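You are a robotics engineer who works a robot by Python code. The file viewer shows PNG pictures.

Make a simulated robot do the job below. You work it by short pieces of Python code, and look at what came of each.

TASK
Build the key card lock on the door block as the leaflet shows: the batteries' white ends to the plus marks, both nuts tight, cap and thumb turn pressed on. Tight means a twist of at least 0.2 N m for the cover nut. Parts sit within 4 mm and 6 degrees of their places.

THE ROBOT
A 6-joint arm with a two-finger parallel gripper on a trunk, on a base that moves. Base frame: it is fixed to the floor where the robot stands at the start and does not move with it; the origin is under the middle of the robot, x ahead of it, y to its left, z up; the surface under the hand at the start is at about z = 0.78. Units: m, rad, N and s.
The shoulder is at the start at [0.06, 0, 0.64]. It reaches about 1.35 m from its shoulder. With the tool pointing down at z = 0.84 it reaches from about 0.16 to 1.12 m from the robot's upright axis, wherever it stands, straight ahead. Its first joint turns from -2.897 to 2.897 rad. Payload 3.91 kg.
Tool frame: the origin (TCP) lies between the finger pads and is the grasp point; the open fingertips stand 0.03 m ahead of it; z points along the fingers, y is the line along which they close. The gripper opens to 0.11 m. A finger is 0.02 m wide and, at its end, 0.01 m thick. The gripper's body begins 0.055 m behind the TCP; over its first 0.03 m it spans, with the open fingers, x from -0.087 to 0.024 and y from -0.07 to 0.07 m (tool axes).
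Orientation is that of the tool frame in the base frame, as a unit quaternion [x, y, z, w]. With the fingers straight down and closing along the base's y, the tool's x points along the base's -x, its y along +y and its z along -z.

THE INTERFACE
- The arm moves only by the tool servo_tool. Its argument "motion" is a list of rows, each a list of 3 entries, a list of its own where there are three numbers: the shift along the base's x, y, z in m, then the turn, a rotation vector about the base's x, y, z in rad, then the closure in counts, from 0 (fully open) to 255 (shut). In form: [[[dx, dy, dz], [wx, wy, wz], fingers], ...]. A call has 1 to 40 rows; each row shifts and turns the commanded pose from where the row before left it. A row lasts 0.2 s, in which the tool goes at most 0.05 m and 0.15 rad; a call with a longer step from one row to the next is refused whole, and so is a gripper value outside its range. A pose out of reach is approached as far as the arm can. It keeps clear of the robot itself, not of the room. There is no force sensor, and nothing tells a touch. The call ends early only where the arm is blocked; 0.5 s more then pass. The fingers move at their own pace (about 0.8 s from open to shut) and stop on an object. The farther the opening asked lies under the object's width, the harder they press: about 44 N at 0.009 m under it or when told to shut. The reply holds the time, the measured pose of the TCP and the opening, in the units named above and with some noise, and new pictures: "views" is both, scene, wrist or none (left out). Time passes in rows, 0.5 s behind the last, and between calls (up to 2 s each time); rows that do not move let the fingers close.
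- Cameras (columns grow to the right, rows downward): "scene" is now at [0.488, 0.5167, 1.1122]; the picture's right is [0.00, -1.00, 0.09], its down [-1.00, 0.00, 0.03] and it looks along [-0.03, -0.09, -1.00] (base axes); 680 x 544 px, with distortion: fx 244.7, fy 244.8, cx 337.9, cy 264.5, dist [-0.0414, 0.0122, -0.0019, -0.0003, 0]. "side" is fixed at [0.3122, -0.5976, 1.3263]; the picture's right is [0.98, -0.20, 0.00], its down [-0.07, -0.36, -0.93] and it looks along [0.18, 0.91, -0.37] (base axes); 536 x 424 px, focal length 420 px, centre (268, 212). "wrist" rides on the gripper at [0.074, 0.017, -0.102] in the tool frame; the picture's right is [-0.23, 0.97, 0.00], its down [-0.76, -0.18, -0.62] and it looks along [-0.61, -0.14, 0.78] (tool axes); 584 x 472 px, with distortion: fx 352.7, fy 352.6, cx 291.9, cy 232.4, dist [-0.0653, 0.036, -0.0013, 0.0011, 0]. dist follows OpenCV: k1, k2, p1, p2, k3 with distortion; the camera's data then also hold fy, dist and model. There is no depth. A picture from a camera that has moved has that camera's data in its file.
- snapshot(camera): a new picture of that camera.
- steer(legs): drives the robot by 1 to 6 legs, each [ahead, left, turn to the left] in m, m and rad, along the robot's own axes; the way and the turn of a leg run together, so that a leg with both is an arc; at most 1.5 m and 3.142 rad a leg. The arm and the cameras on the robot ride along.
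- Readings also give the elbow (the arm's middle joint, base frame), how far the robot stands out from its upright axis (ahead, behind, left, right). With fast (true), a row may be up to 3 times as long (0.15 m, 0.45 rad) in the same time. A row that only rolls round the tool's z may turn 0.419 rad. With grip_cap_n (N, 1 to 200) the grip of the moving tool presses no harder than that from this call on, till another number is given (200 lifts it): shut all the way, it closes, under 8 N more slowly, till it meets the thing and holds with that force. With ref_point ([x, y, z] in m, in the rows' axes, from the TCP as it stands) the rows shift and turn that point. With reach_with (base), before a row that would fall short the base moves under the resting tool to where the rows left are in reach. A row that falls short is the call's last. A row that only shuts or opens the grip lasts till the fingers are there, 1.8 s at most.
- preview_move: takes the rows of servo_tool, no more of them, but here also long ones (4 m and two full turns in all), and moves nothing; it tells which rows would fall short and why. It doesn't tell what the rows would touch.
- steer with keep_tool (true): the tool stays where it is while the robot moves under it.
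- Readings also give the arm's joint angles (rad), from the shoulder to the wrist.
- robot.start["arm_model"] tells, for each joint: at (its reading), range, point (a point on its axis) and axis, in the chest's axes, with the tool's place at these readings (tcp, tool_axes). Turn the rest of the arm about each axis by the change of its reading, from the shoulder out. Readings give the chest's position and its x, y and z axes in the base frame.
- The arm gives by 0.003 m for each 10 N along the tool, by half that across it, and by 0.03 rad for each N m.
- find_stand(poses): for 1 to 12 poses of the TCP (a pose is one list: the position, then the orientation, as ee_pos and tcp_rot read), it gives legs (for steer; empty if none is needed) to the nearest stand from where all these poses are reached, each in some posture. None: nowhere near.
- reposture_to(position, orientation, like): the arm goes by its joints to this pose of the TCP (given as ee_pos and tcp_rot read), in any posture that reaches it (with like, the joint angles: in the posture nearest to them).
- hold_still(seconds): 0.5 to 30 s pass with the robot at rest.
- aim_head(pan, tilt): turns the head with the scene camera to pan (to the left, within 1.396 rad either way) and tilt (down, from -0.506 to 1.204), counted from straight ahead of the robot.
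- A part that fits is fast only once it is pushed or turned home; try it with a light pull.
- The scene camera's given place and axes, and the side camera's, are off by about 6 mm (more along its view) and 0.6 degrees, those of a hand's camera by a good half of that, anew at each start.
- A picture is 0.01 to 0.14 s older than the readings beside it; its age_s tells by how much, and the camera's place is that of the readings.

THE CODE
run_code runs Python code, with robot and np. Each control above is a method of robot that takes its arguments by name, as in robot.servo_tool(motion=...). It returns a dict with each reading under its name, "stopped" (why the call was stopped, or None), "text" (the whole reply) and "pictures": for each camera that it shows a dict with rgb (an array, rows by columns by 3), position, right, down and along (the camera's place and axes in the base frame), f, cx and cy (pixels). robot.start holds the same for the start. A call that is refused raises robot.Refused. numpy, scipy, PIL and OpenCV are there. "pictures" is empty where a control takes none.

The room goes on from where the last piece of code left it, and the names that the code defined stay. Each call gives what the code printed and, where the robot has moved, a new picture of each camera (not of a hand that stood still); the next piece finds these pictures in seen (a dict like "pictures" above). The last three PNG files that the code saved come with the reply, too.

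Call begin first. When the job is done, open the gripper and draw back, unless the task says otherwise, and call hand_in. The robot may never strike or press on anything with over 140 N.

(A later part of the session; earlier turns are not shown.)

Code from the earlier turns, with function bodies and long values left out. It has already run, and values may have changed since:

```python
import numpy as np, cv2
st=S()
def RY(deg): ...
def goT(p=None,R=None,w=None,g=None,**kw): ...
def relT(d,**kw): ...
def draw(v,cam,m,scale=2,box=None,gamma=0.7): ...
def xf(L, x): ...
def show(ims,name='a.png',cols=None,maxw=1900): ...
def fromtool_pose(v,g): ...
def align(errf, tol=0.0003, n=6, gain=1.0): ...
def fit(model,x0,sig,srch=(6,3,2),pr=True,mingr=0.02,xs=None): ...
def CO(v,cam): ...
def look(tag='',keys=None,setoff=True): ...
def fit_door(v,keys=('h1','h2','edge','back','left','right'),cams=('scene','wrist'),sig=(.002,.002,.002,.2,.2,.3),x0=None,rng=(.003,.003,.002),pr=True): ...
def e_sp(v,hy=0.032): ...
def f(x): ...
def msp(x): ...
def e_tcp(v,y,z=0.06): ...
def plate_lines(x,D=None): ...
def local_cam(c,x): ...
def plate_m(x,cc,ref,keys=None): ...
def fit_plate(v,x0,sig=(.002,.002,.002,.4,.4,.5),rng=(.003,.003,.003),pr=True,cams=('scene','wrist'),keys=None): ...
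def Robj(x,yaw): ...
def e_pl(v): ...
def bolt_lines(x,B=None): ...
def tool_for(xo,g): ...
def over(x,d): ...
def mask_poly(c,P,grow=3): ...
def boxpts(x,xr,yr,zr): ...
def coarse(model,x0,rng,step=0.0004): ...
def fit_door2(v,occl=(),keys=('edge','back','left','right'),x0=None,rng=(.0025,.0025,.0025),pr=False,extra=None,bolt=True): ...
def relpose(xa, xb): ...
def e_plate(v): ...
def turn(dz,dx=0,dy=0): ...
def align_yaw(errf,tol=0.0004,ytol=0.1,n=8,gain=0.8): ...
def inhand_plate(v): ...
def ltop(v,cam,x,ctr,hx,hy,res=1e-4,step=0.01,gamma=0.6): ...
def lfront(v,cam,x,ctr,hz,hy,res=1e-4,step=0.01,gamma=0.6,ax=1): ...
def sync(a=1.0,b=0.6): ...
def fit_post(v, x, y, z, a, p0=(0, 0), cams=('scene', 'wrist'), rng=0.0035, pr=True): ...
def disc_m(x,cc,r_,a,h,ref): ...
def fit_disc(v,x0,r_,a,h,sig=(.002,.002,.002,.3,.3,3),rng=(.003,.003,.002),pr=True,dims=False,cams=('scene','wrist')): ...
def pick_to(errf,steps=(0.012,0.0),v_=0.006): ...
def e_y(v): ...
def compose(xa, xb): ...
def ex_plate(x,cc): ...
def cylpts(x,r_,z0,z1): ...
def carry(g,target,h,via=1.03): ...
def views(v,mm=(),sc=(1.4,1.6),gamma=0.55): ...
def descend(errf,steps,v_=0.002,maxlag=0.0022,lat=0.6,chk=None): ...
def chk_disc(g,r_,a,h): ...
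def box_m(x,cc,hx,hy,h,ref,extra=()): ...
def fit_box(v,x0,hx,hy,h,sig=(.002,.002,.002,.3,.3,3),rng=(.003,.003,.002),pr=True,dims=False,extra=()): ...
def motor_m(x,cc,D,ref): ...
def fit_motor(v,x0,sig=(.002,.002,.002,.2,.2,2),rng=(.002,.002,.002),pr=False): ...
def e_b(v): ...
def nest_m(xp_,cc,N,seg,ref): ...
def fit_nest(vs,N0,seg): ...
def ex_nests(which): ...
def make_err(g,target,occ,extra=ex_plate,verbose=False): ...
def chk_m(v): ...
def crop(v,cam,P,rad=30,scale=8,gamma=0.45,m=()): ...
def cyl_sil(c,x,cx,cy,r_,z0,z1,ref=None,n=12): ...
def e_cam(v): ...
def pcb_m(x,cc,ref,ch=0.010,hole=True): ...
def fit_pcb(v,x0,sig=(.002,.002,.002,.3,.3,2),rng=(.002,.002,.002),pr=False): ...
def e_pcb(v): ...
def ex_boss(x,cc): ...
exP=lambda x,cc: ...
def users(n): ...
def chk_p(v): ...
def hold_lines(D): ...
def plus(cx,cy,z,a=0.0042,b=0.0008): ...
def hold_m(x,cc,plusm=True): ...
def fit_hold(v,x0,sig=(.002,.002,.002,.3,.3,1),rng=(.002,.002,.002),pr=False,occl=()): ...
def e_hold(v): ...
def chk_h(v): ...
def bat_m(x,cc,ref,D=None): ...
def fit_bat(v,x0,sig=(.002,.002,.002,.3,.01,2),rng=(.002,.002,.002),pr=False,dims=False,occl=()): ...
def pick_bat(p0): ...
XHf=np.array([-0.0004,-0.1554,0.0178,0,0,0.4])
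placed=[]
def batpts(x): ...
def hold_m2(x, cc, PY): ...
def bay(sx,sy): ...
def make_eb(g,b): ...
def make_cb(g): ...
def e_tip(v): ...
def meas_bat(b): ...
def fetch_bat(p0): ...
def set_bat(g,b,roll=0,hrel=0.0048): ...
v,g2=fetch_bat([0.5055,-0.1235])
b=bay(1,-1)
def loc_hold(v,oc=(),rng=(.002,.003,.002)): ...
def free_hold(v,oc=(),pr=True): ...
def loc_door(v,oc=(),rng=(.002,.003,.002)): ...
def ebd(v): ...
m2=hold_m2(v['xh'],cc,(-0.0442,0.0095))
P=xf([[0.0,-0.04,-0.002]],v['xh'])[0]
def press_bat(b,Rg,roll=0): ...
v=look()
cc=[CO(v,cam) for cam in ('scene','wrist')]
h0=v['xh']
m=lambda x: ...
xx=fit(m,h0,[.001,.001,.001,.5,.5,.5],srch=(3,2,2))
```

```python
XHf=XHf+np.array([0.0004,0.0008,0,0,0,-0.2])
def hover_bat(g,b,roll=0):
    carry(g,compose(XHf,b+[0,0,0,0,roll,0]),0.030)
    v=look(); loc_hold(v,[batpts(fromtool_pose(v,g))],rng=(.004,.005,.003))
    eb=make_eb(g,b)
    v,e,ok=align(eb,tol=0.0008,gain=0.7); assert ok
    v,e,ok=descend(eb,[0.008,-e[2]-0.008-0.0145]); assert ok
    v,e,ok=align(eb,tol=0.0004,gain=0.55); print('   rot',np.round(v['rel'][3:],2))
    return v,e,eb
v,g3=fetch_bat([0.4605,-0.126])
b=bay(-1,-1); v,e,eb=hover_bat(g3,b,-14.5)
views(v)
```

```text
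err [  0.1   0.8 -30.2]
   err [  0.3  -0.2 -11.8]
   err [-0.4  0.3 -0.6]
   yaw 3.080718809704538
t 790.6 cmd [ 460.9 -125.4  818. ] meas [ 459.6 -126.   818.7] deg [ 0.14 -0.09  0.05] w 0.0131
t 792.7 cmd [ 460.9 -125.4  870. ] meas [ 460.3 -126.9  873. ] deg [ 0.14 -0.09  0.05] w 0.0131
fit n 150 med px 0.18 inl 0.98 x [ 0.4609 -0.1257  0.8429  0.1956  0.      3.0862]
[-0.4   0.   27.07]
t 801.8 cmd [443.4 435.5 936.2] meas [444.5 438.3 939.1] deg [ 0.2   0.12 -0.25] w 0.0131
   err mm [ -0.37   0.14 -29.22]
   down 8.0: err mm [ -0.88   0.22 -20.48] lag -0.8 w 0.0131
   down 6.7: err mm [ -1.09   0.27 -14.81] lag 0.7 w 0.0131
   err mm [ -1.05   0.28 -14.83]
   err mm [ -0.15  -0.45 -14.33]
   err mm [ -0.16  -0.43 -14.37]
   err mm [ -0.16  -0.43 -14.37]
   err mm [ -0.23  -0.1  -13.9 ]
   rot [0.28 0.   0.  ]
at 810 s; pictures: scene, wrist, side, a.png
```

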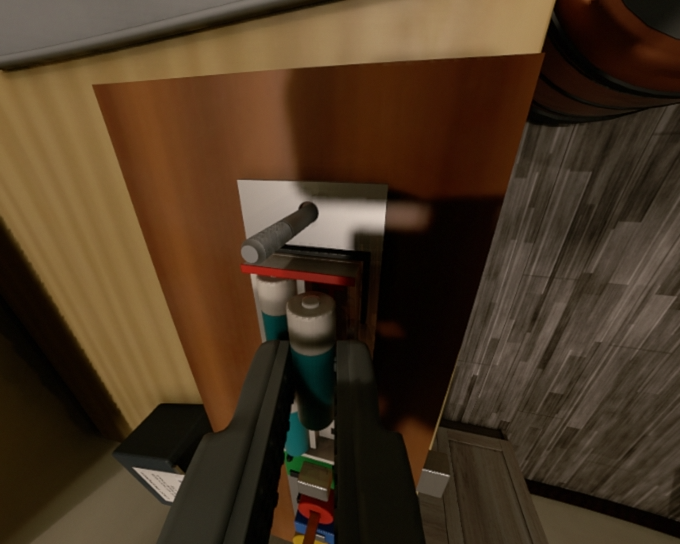

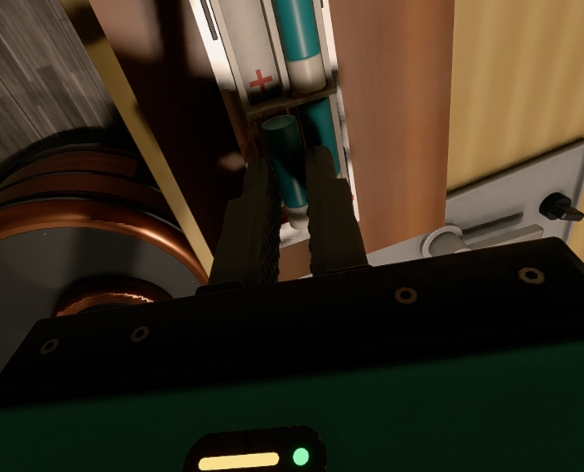

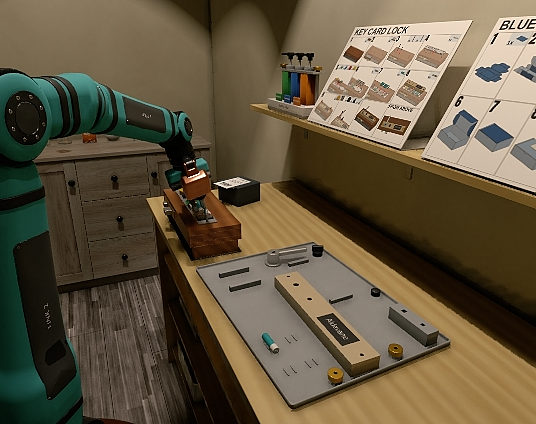

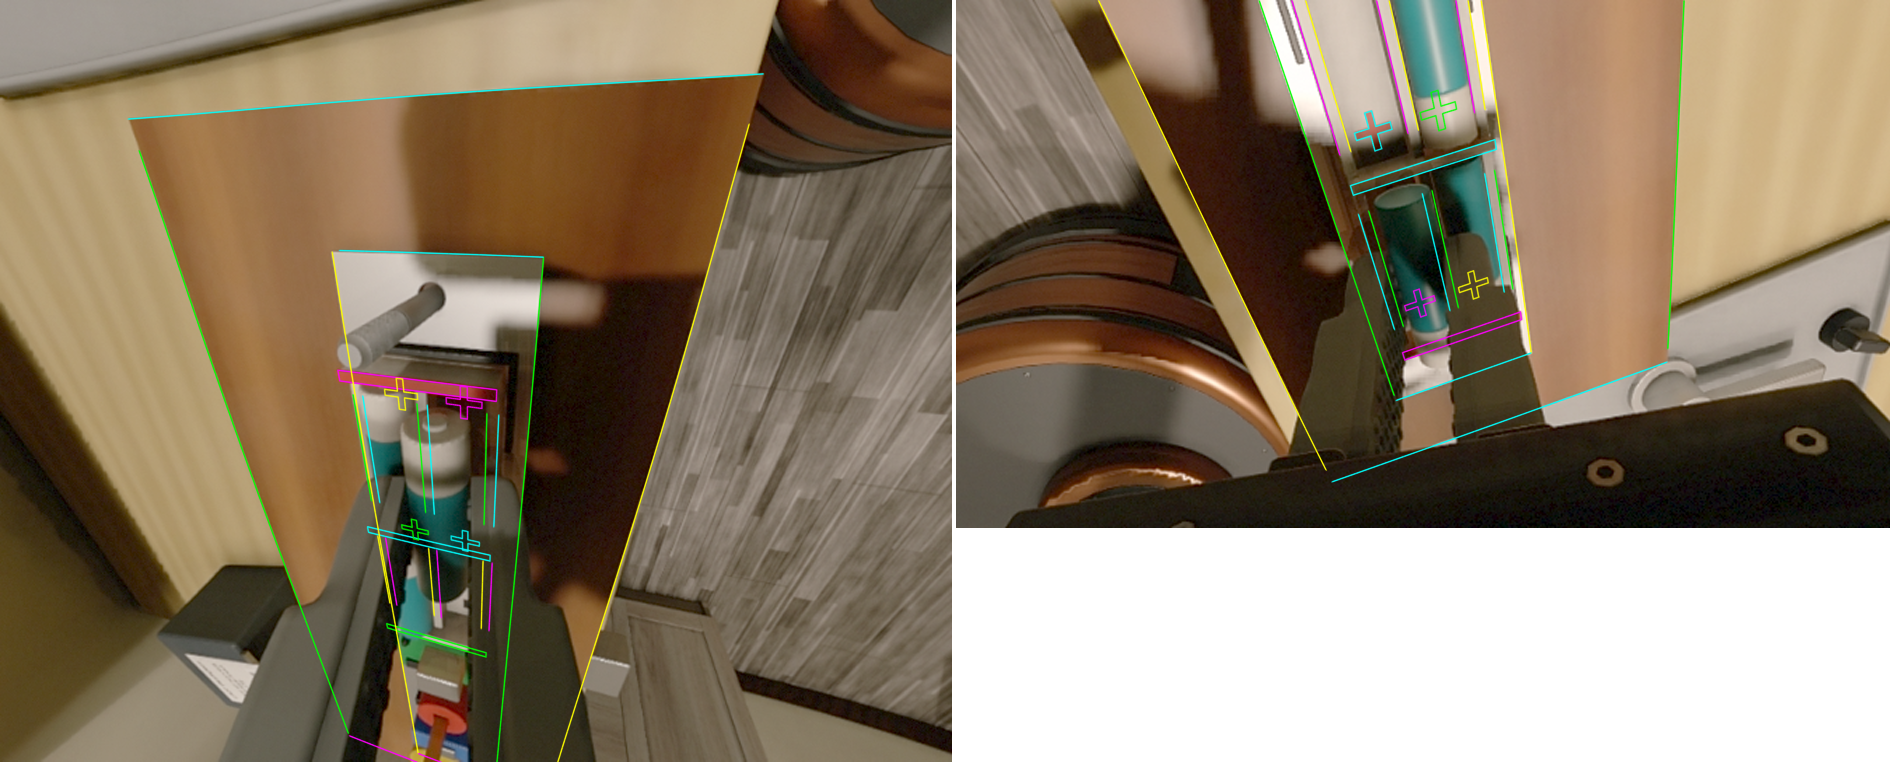

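```python
def finish_bat(g,b,eb,hrel=0.0053):
    cb=make_cb(g)
    v,e,ok=descend(eb,[0.0025,0.002,0.002],chk=cb,lat=0.5)
    if not ok: return v,None
    if -e[2]-hrel>0.0003: v,e,ok=descend(eb,[-e[2]-hrel],chk=cb,lat=0.5)
    if not ok or e[2]<-0.0068: return v,None
    goT(w=0.018,wait=4)
    v=look(); xh=loc_hold(v,[batpts(compose(st.xh,b))]); x,m2=fit_bat(v,compose(xh,b+[0,0,0.0045,0,0,0]),sig=(.001,.001,.002,3,.01,2),rng=(.001,.001,.002)); r_=relpose(x,compose(xh,b)); print('released',np.round(r_*[1e3,1e3,1e3,1,1,1],2),np.round(fit.q,2)); v['mh']=m2
    return v,r_
v,r_=finish_bat(g3,b,eb)
if r_ is not None and abs(r_[3])<2.5 and r_[2]<0.006:
    v,r_=press_bat(b,g3[1]); placed.append(b)
views(v,v.get('mh',[]))
```

```text
down 2.5: err mm [  0.49   0.45 -11.05] lag -0.4 w 0.0131
   down 2.0: err mm [-0.69  0.64 -9.59] lag 0.4 w 0.0131
   down 2.0: err mm [ 0.07  0.46 -7.54] lag 0.1 w 0.0131
   down 2.2: err mm [-0.05  0.07 -6.01] lag 0.7 w 0.0131
   in hand [ 0.1  1.3 -1. ] [0.7 0.  0.7]
   PART MOVED
at 815 s; pictures: scene, wrist, side, a.png
```

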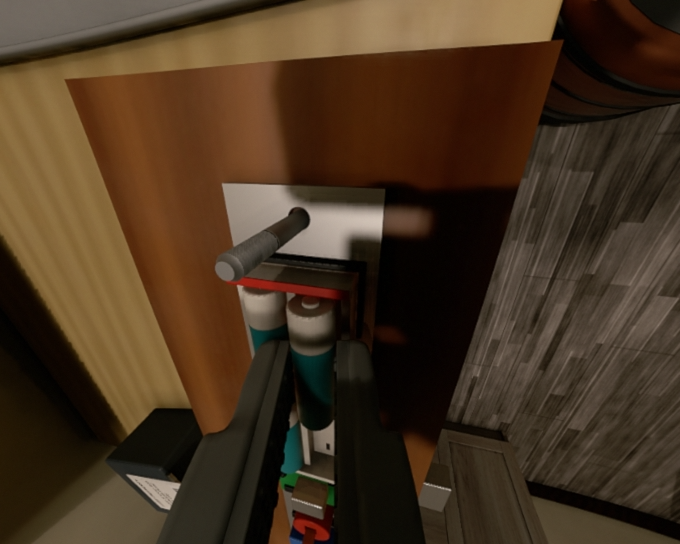

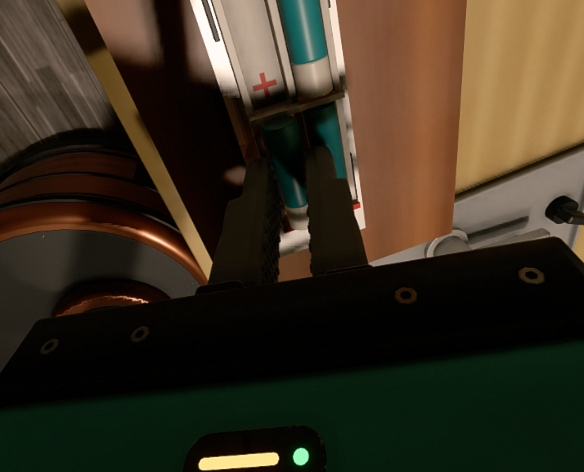

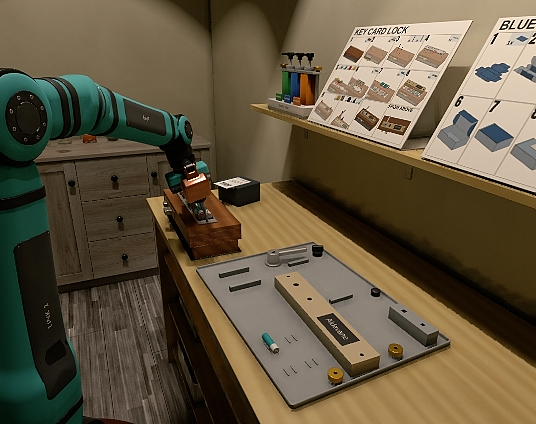

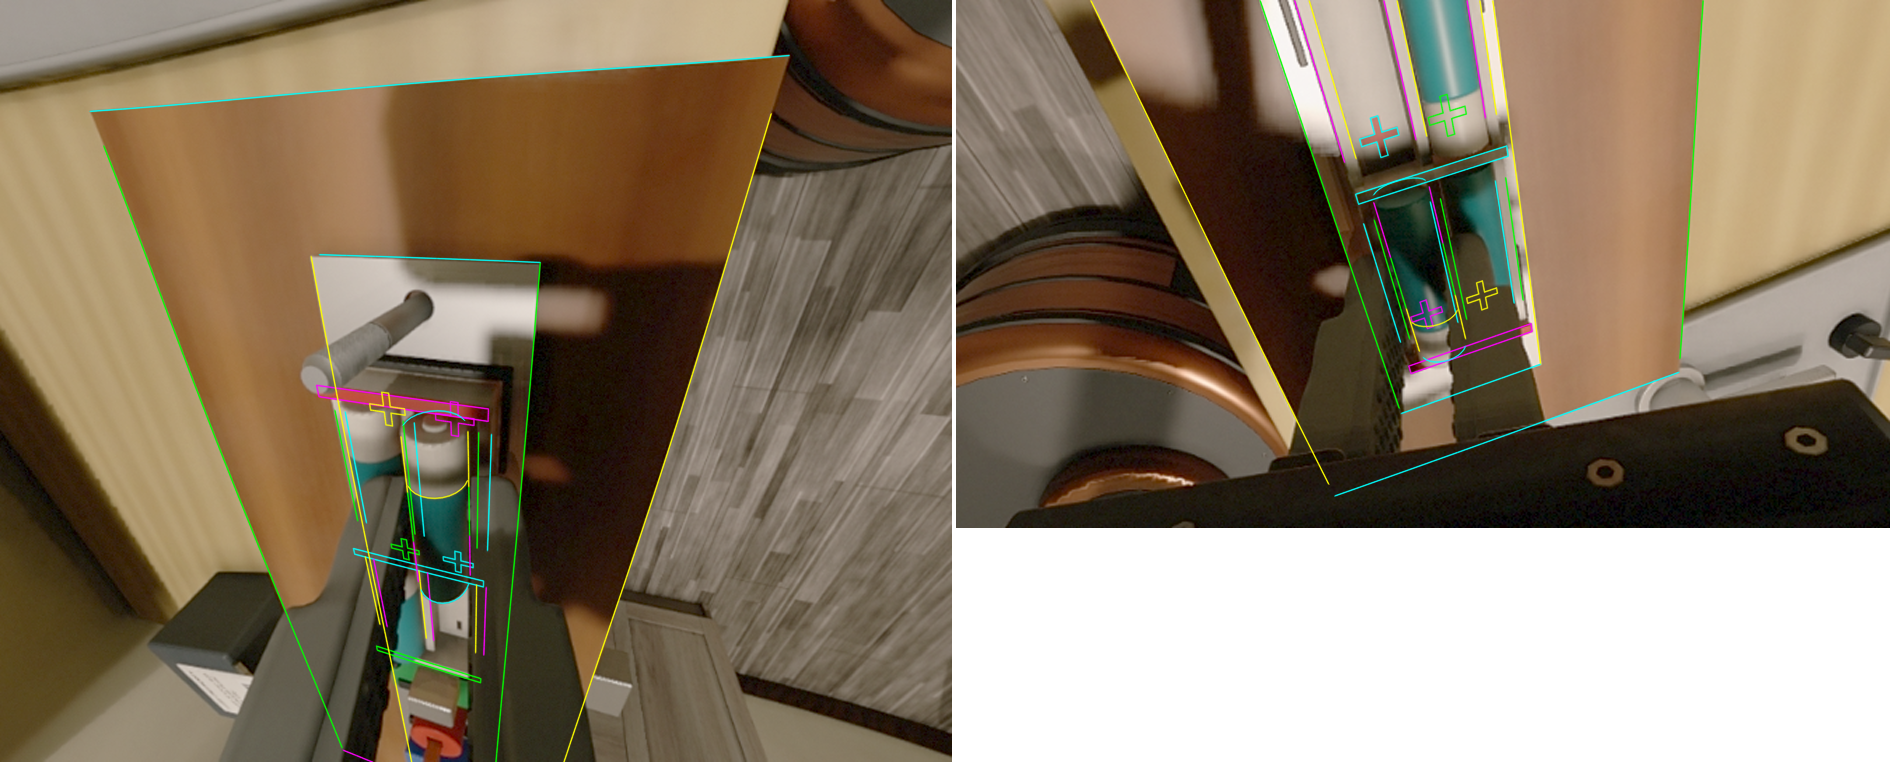

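```python
def release_bat(b):
    goT(w=0.018,wait=4)
    v=look(); xh=loc_hold(v,[batpts(compose(st.xh,b))]); x,m2=fit_bat(v,compose(xh,b+[0,0,0.0045,0,0,0]),sig=(.001,.001,.002,3,.01,2),rng=(.001,0,.002)); r_=relpose(x,compose(xh,b)); print('released',np.round(r_*[1e3,1e3,1e3,1,1,1],2),np.round(fit.q,2)); v['mh']=m2
    return v,r_
relT([0,0,-0.0007],v=0.0007,wait=2,q=True); v=look(); print(np.round(eb(v)*1e3,2))
v,r_=release_bat(b)
if abs(r_[3])<2.5 and r_[2]<0.006:
    v,r_=press_bat(b,g3[1]); placed.append(b)
views(v,v.get('mh',[]))
```

```text
[-0.07  0.24 -5.47]
t 817.4 cmd [441.7 435.9 912. ] meas [444.9 437.8 913.7] deg [ 0.19  0.29 -0.02] w 0.0181
released [ 0.93  0.13  2.34  0.15 -0.    0.34] [263.     0.48   0.6 ]
[ 7.8 -0.2 -9.6]
[-0.7 -0.2 -7.9]
[-0.12 -0.23 -5.22] compress mm -0.7
[-0.25 -0.21 -5.02] compress mm 1.1
[-0.6  -0.47 -3.53] compress mm 1.6
[ 0.06 -0.34 -1.83] compress mm 1.9
[-0.13 -0.26  0.56] compress mm 1.6
   q [597.     0.42   0.68]
[-0.29 -0.31  0.88] compress mm 3.2
   q [594.     0.42   0.69]
[-0.24 -0.31  1.14] compress mm 5.0
   q [937.     0.55   0.6 ]
battery [ 0.03 -0.24 -0.5  -0.03 -0.    0.28] [374.     0.39   0.62]
at 834 s; pictures: scene, wrist, side, a.png
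```

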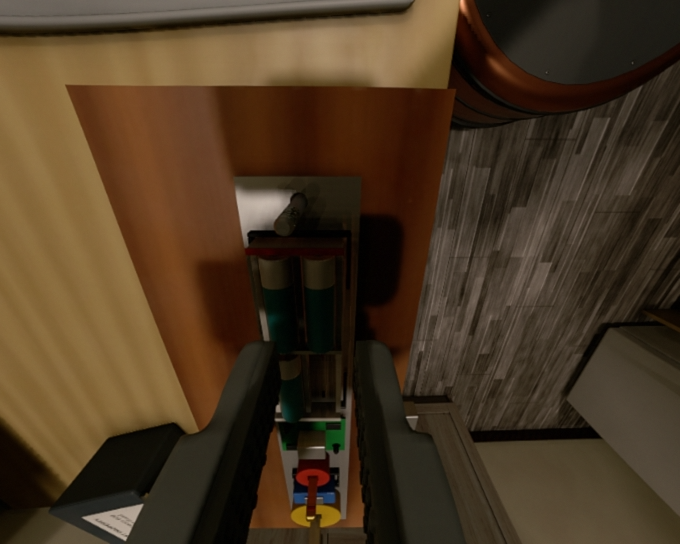

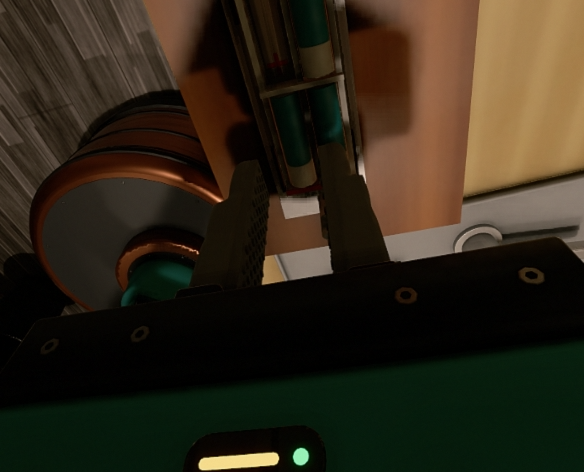

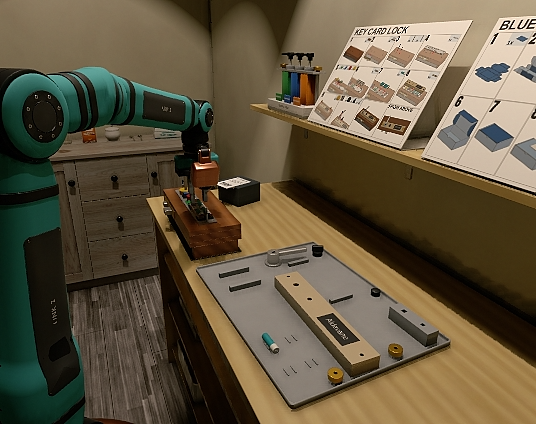

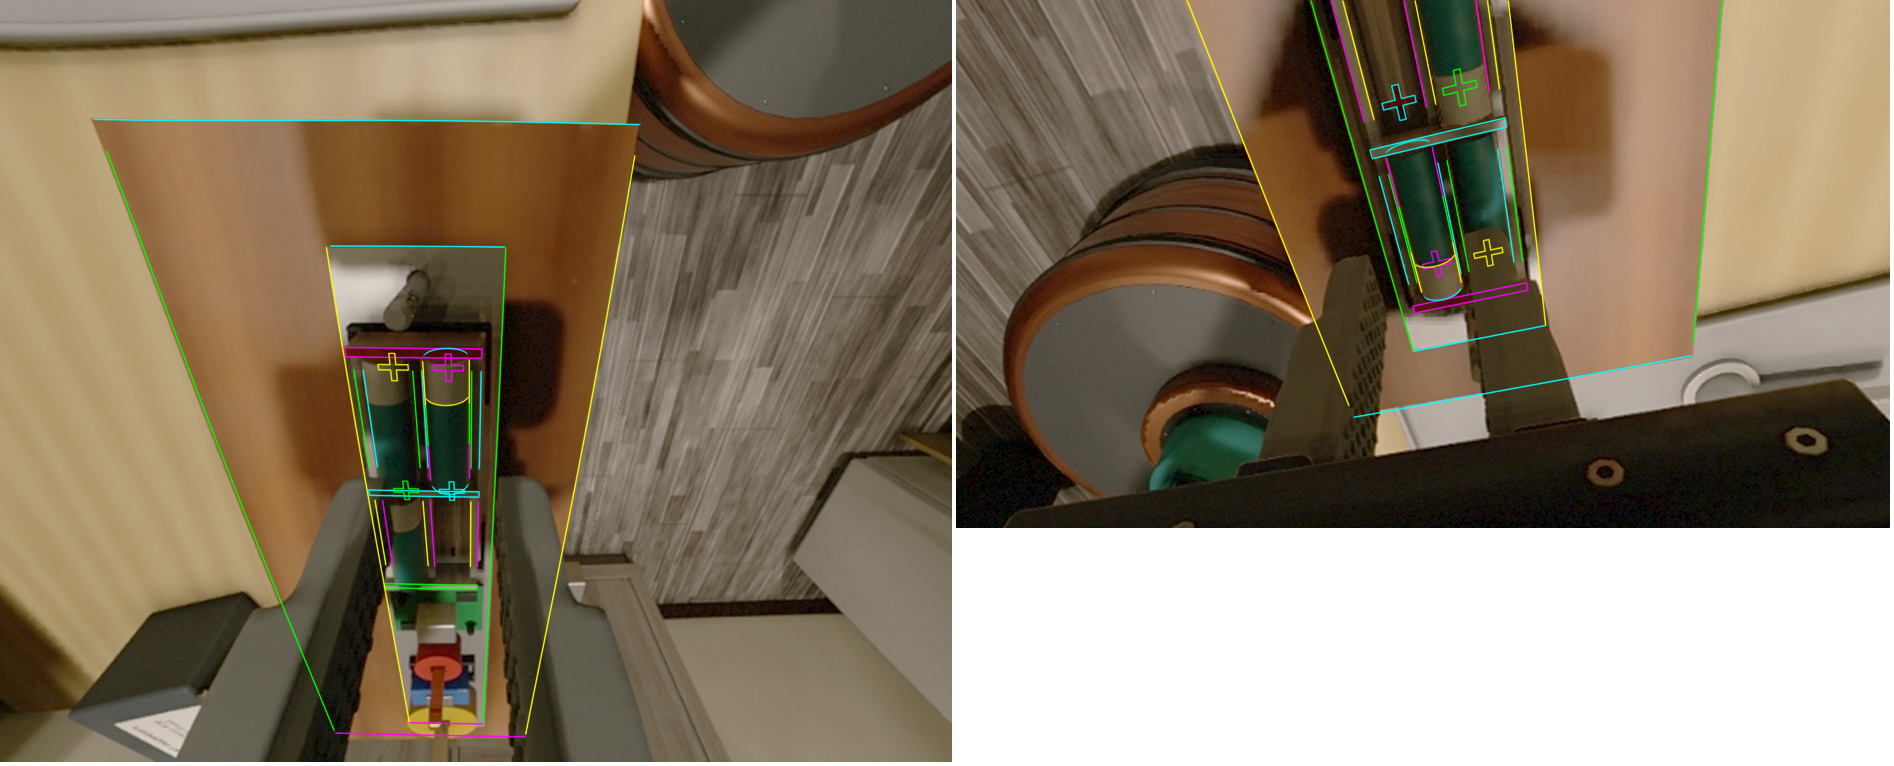

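```python
def remeasure_hold():
    goT([0.4595,0.470,0.945],w=0.05,v=0.012,wait=3,q=True)
    v=look(); x=loc_door(v,rng=(.003,.003,.003)); print(fit.q)
    cc=[CO(v,cam) for cam in ('scene','wrist')]; h0=v['xh']
    for c in cc:
        for p in placed: mask_poly(c,batpts(compose(h0,p)))
    m=lambda x:hold_m2(x,cc,(-0.0442,0.0095)); xx=fit(m,h0,[.001,.001,.001,.3,.3,.5],srch=(3,2,2)); d=relpose(xx,h0); print(np.round(d*[1e3,1e3,1e3,1,1,1],2)); v['mh']=m(xx)
    return v,d
v,d=remeasure_hold(); views(v,v['mh']); import shutil; shutil.copy('a.png','b.png')
assert abs(d[2])<0.0006
XHf=XHf+np.array([d[0],d[1],0,0,0,d[5]])
v,g4=fetch_bat([0.4565,-0.051])
b=bay(-1,1); v,e,eb=hover_bat(g4,b,-14.5)
views(v)
```

```text
(646, np.float64(0.1437230547883042), np.float64(0.9643962848297214))
fit n 509 med px 0.25 inl 0.84 x [ 0.4586  0.4621  0.8857 -0.1257  0.0092 -0.1161]
[ 0.61 -0.05  0.08 -0.08 -0.05 -0.02]
   err [  0.7   1.4 -28.4]
   err [  0.2  -0.1 -12.2]
   err [ 0.1 -0.7  0.1]
   yaw 3.0867935885054667
   [ 0.2 -0.7  0.1]
t 849.4 cmd [457.4 -50.2 819.4] meas [454.5 -51.1 819.8] deg [-0.07 -0.03  0.04] w 0.0127
t 851.5 cmd [457.4 -50.2 871.4] meas [456.2 -49.9 871.1] deg [-0.07 -0.03  0.04] w 0.0127
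fit n 148 med px 0.14 inl 0.97 x [ 0.4575 -0.0508  0.844   0.0492  0.      3.1944]
[-0.59 -0.03 27.42]
t 860.4 cmd [444.1 489.4 936.5] meas [447.4 491.6 934.6] deg [ 0.03  0.12 -0.07] w 0.0127
   err mm [ -1.95   0.91 -26.31]
   err mm [ -1.32  -0.45 -26.22]
   err mm [ -0.39  -0.16 -26.75]
   down 8.0: err mm [  1.23   0.14 -19.37] lag 0.7 w 0.0127
   down 4.3: err mm [ -0.29  -0.32 -15.04] lag 0.3 w 0.0127
   err mm [ -0.24  -0.33 -15.  ]
   rot [0.04 0.   0.07]
at 867 s; pictures: scene, wrist, side, b.png, a.png
```

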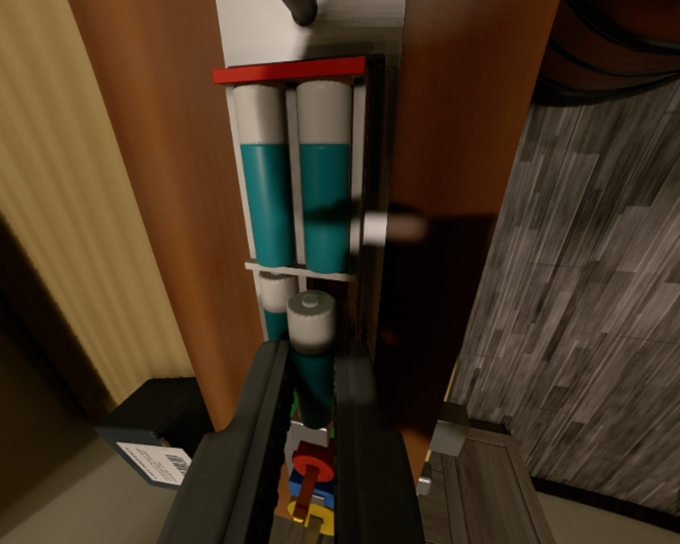

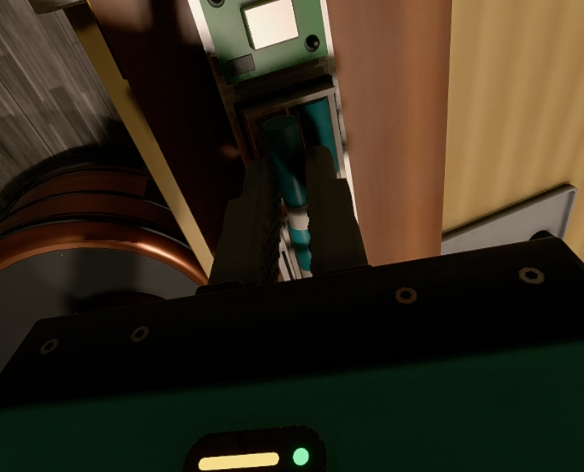

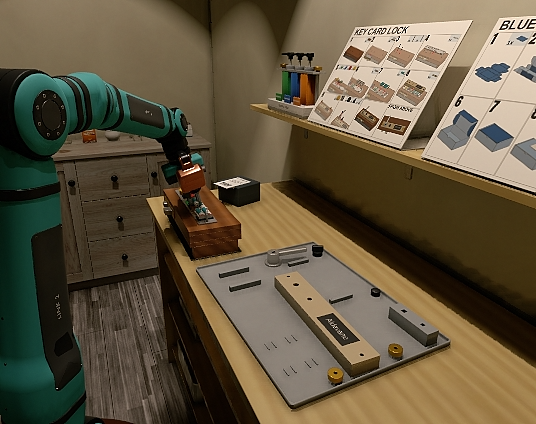

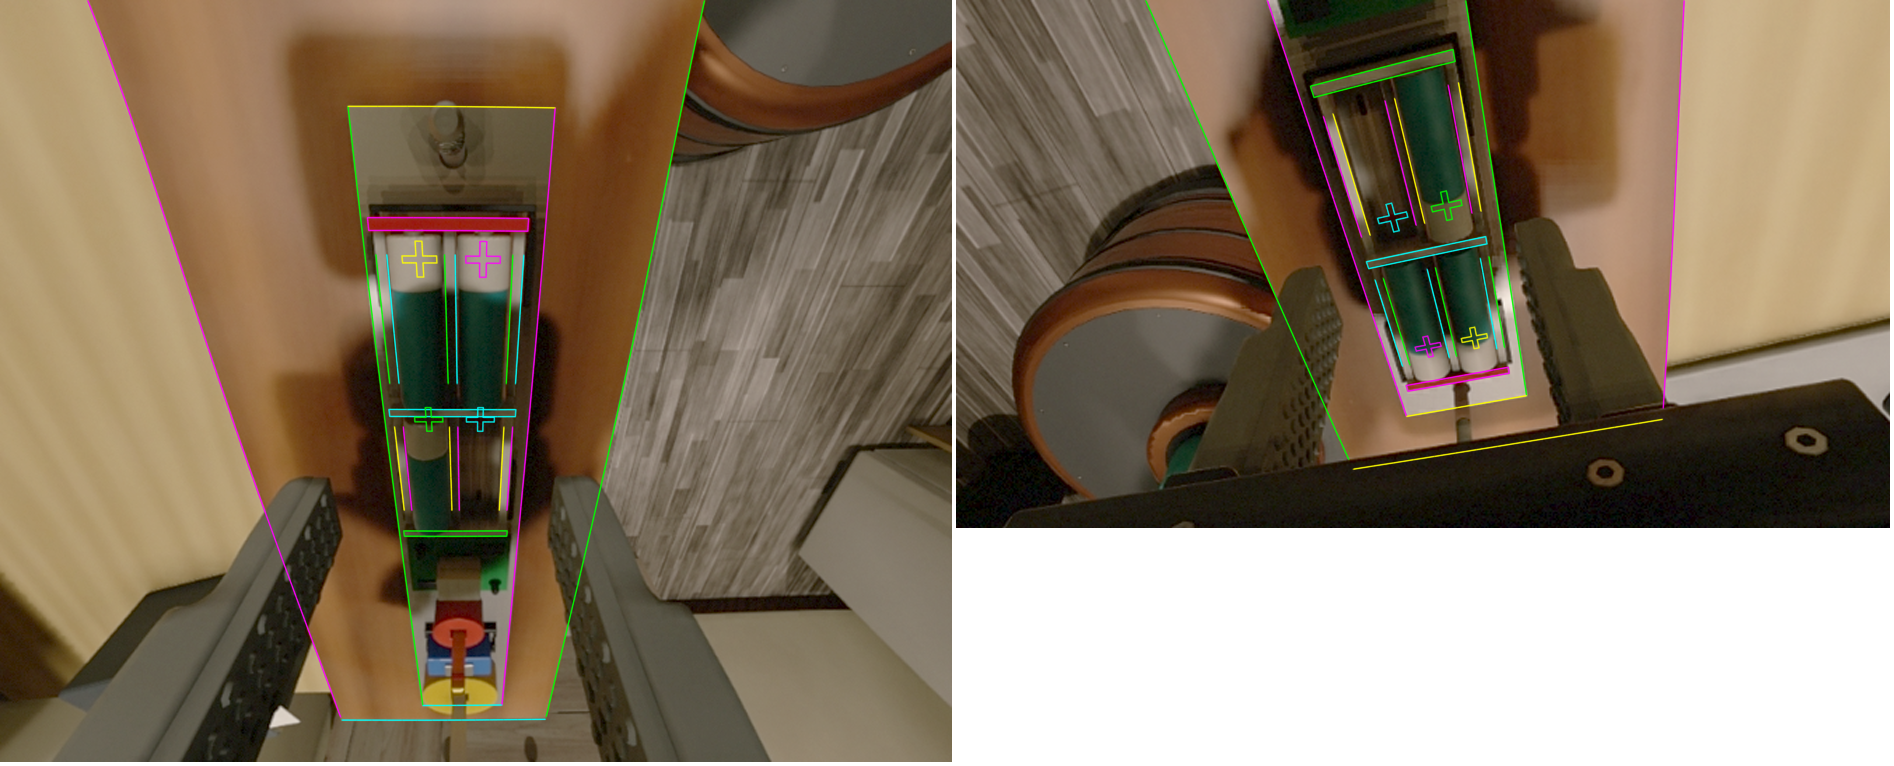

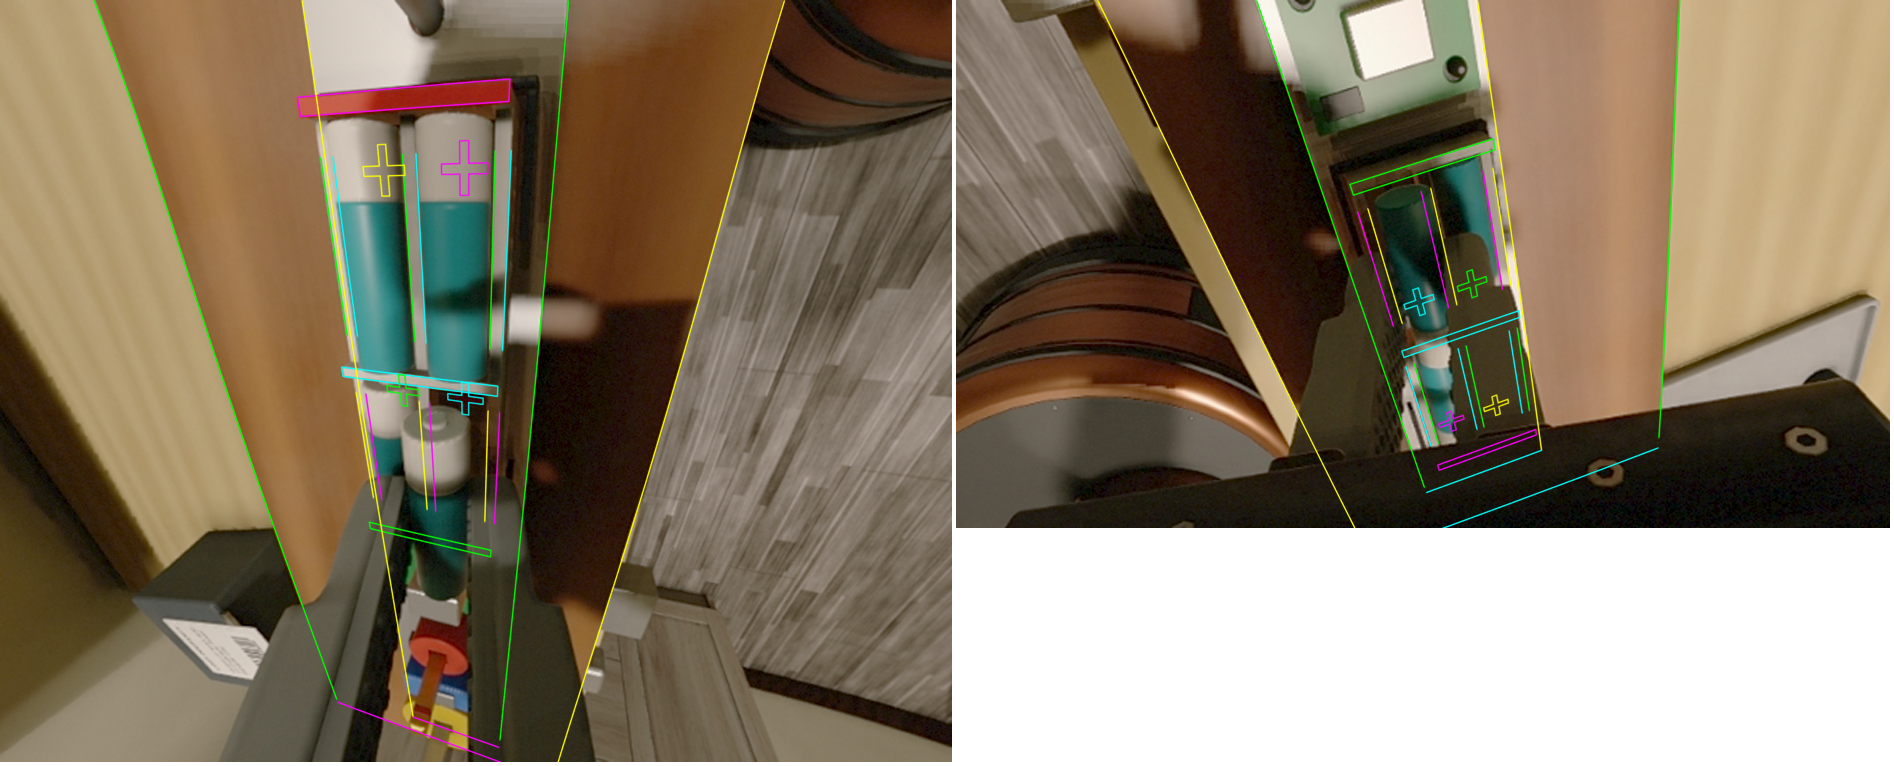

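```python
cb=make_cb(g4)
v,e,ok=descend(eb,[0.003,0.002,0.002],chk=cb,lat=0.5)
if ok:
    v,e,ok=descend(eb,[max(0.0003,-e[2]-0.0052)],lat=0.5)
if ok and e[2]>-0.0063:
    v,r_=release_bat(b)
    if abs(r_[3])<2.5 and r_[2]<0.006:
        v,r_=press_bat(b,g4[1]); placed.append(b)
views(v,v.get('mh',[]))
```

```text
down 3.0: err mm [ -0.37  -0.25 -12.29] lag 0.3 w 0.0127
   down 2.0: err mm [  0.4    0.28 -10.57] lag 0.4 w 0.0127
   down 2.0: err mm [ 0.11 -0.17 -8.08] lag -0.3 w 0.0127
   down 2.9: err mm [ 0.01 -0.24 -5.77] lag 0.4 w 0.0127
t 873.5 cmd [442.2 489.5 914.4] meas [445.2 491.1 914.4] deg [ 0.03  0.12 -0.07] w 0.0177
released [ 0.99 -0.77  3.25  1.44  0.    2.3 ] [245.     0.42   0.71]
[  6.9  -3.2 -12. ]
[-0.3 -0.8 -6.1]
[ 0.69 -3.54 -4.94] compress mm 0.8
[ 0.97 -1.49 -4.03] compress mm 1.9
[ 1.13 -0.44 -3.25] compress mm 3.1
[ 0.39 -0.12 -0.53] compress mm 2.4
[0.51 2.86 0.42] compress mm 3.4
[0.79 2.73 0.65] compress mm 5.2
   q [735.     0.38   0.65]
battery [-0.17 -1.24  3.03 -3.94 -0.    0.2 ] [378.     0.36   0.72]
at 889 s; pictures: scene, wrist, side, a.png
```

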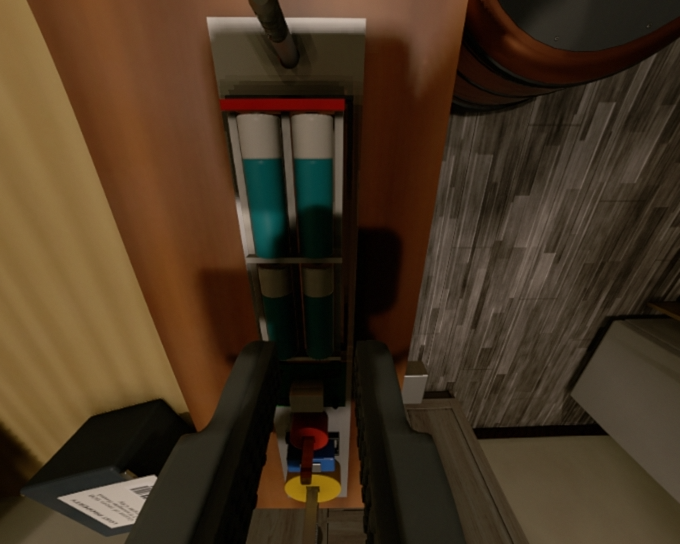

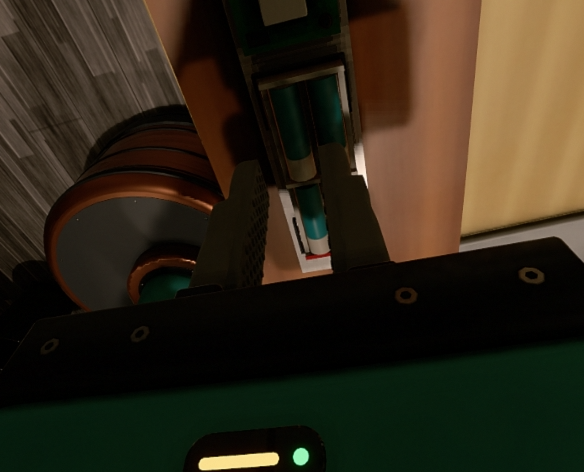

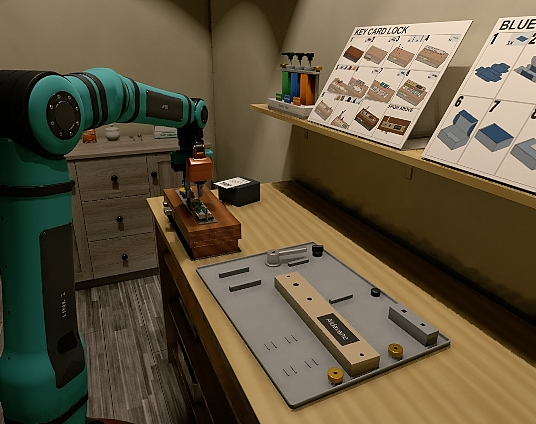

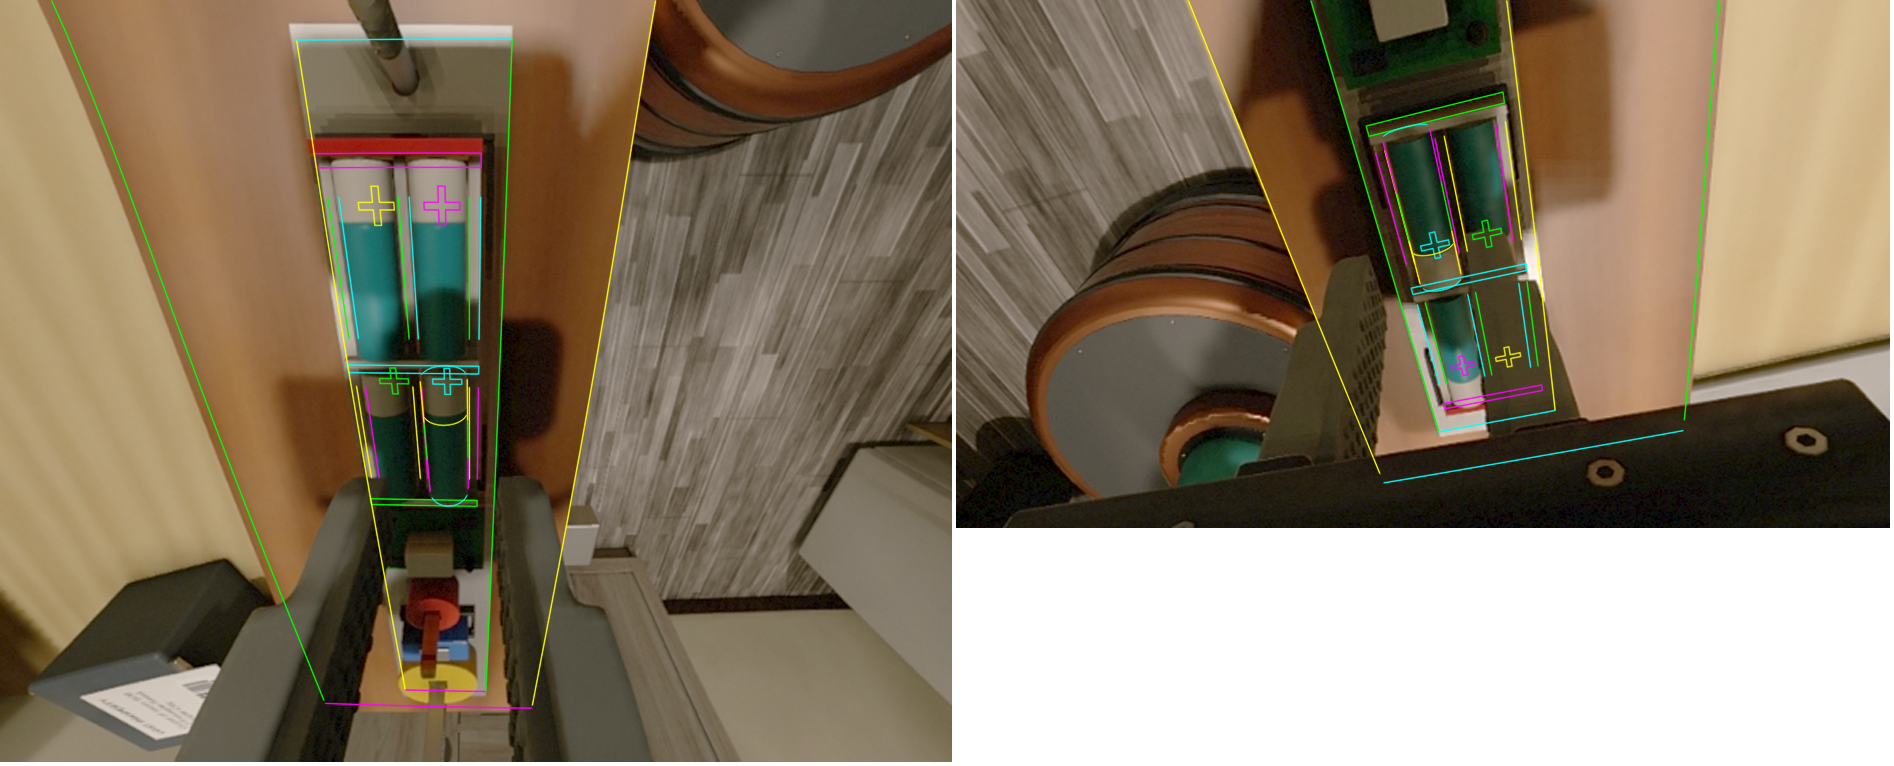

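```python
st.xd=st.xd-[0,0.002,0,0,0,0]
v,d=remeasure_hold(); xh=compose(v['xh'],d); m2=[]
for b in placed:
    x,mm=fit_bat(v,compose(xh,b+[0,0,0.001,0,0,0]),sig=(.001,.001,.003,2,.01,1),rng=(.0005,.0005,.003)); print(np.round(relpose(x,compose(xh,b))*[1e3,1e3,1e3,1,1,1],2),np.round(fit.q,2)); m2+=mm
show([draw(v,'scene',m2,8,'auto',0.45),draw(v,'wrist',m2,8,'auto',0.4)])
```

```text
(642, np.float64(0.14558280714406124), np.float64(0.9595015576323987))
fit n 283 med px 0.19 inl 0.94 x [ 0.4587  0.4612  0.8869 -0.2779  0.2103 -0.0655]
[ 0.07 -0.55  0.26 -0.17  0.15  0.  ]
[ 0.02 -0.29  0.58  0.46  0.   -0.08] [384.     0.51   0.64]
[-0.59  0.11 -0.17  0.64 -0.    0.48] [367.     0.31   0.73]
[-0.46  0.1  -0.4   0.65  0.   -0.49] [381.     0.34   0.74]
[-0.33  0.36 -0.22  0.91 -0.    0.26] [385.     0.33   0.75]
at 890 s; pictures: scene, wrist, side, a.png
```

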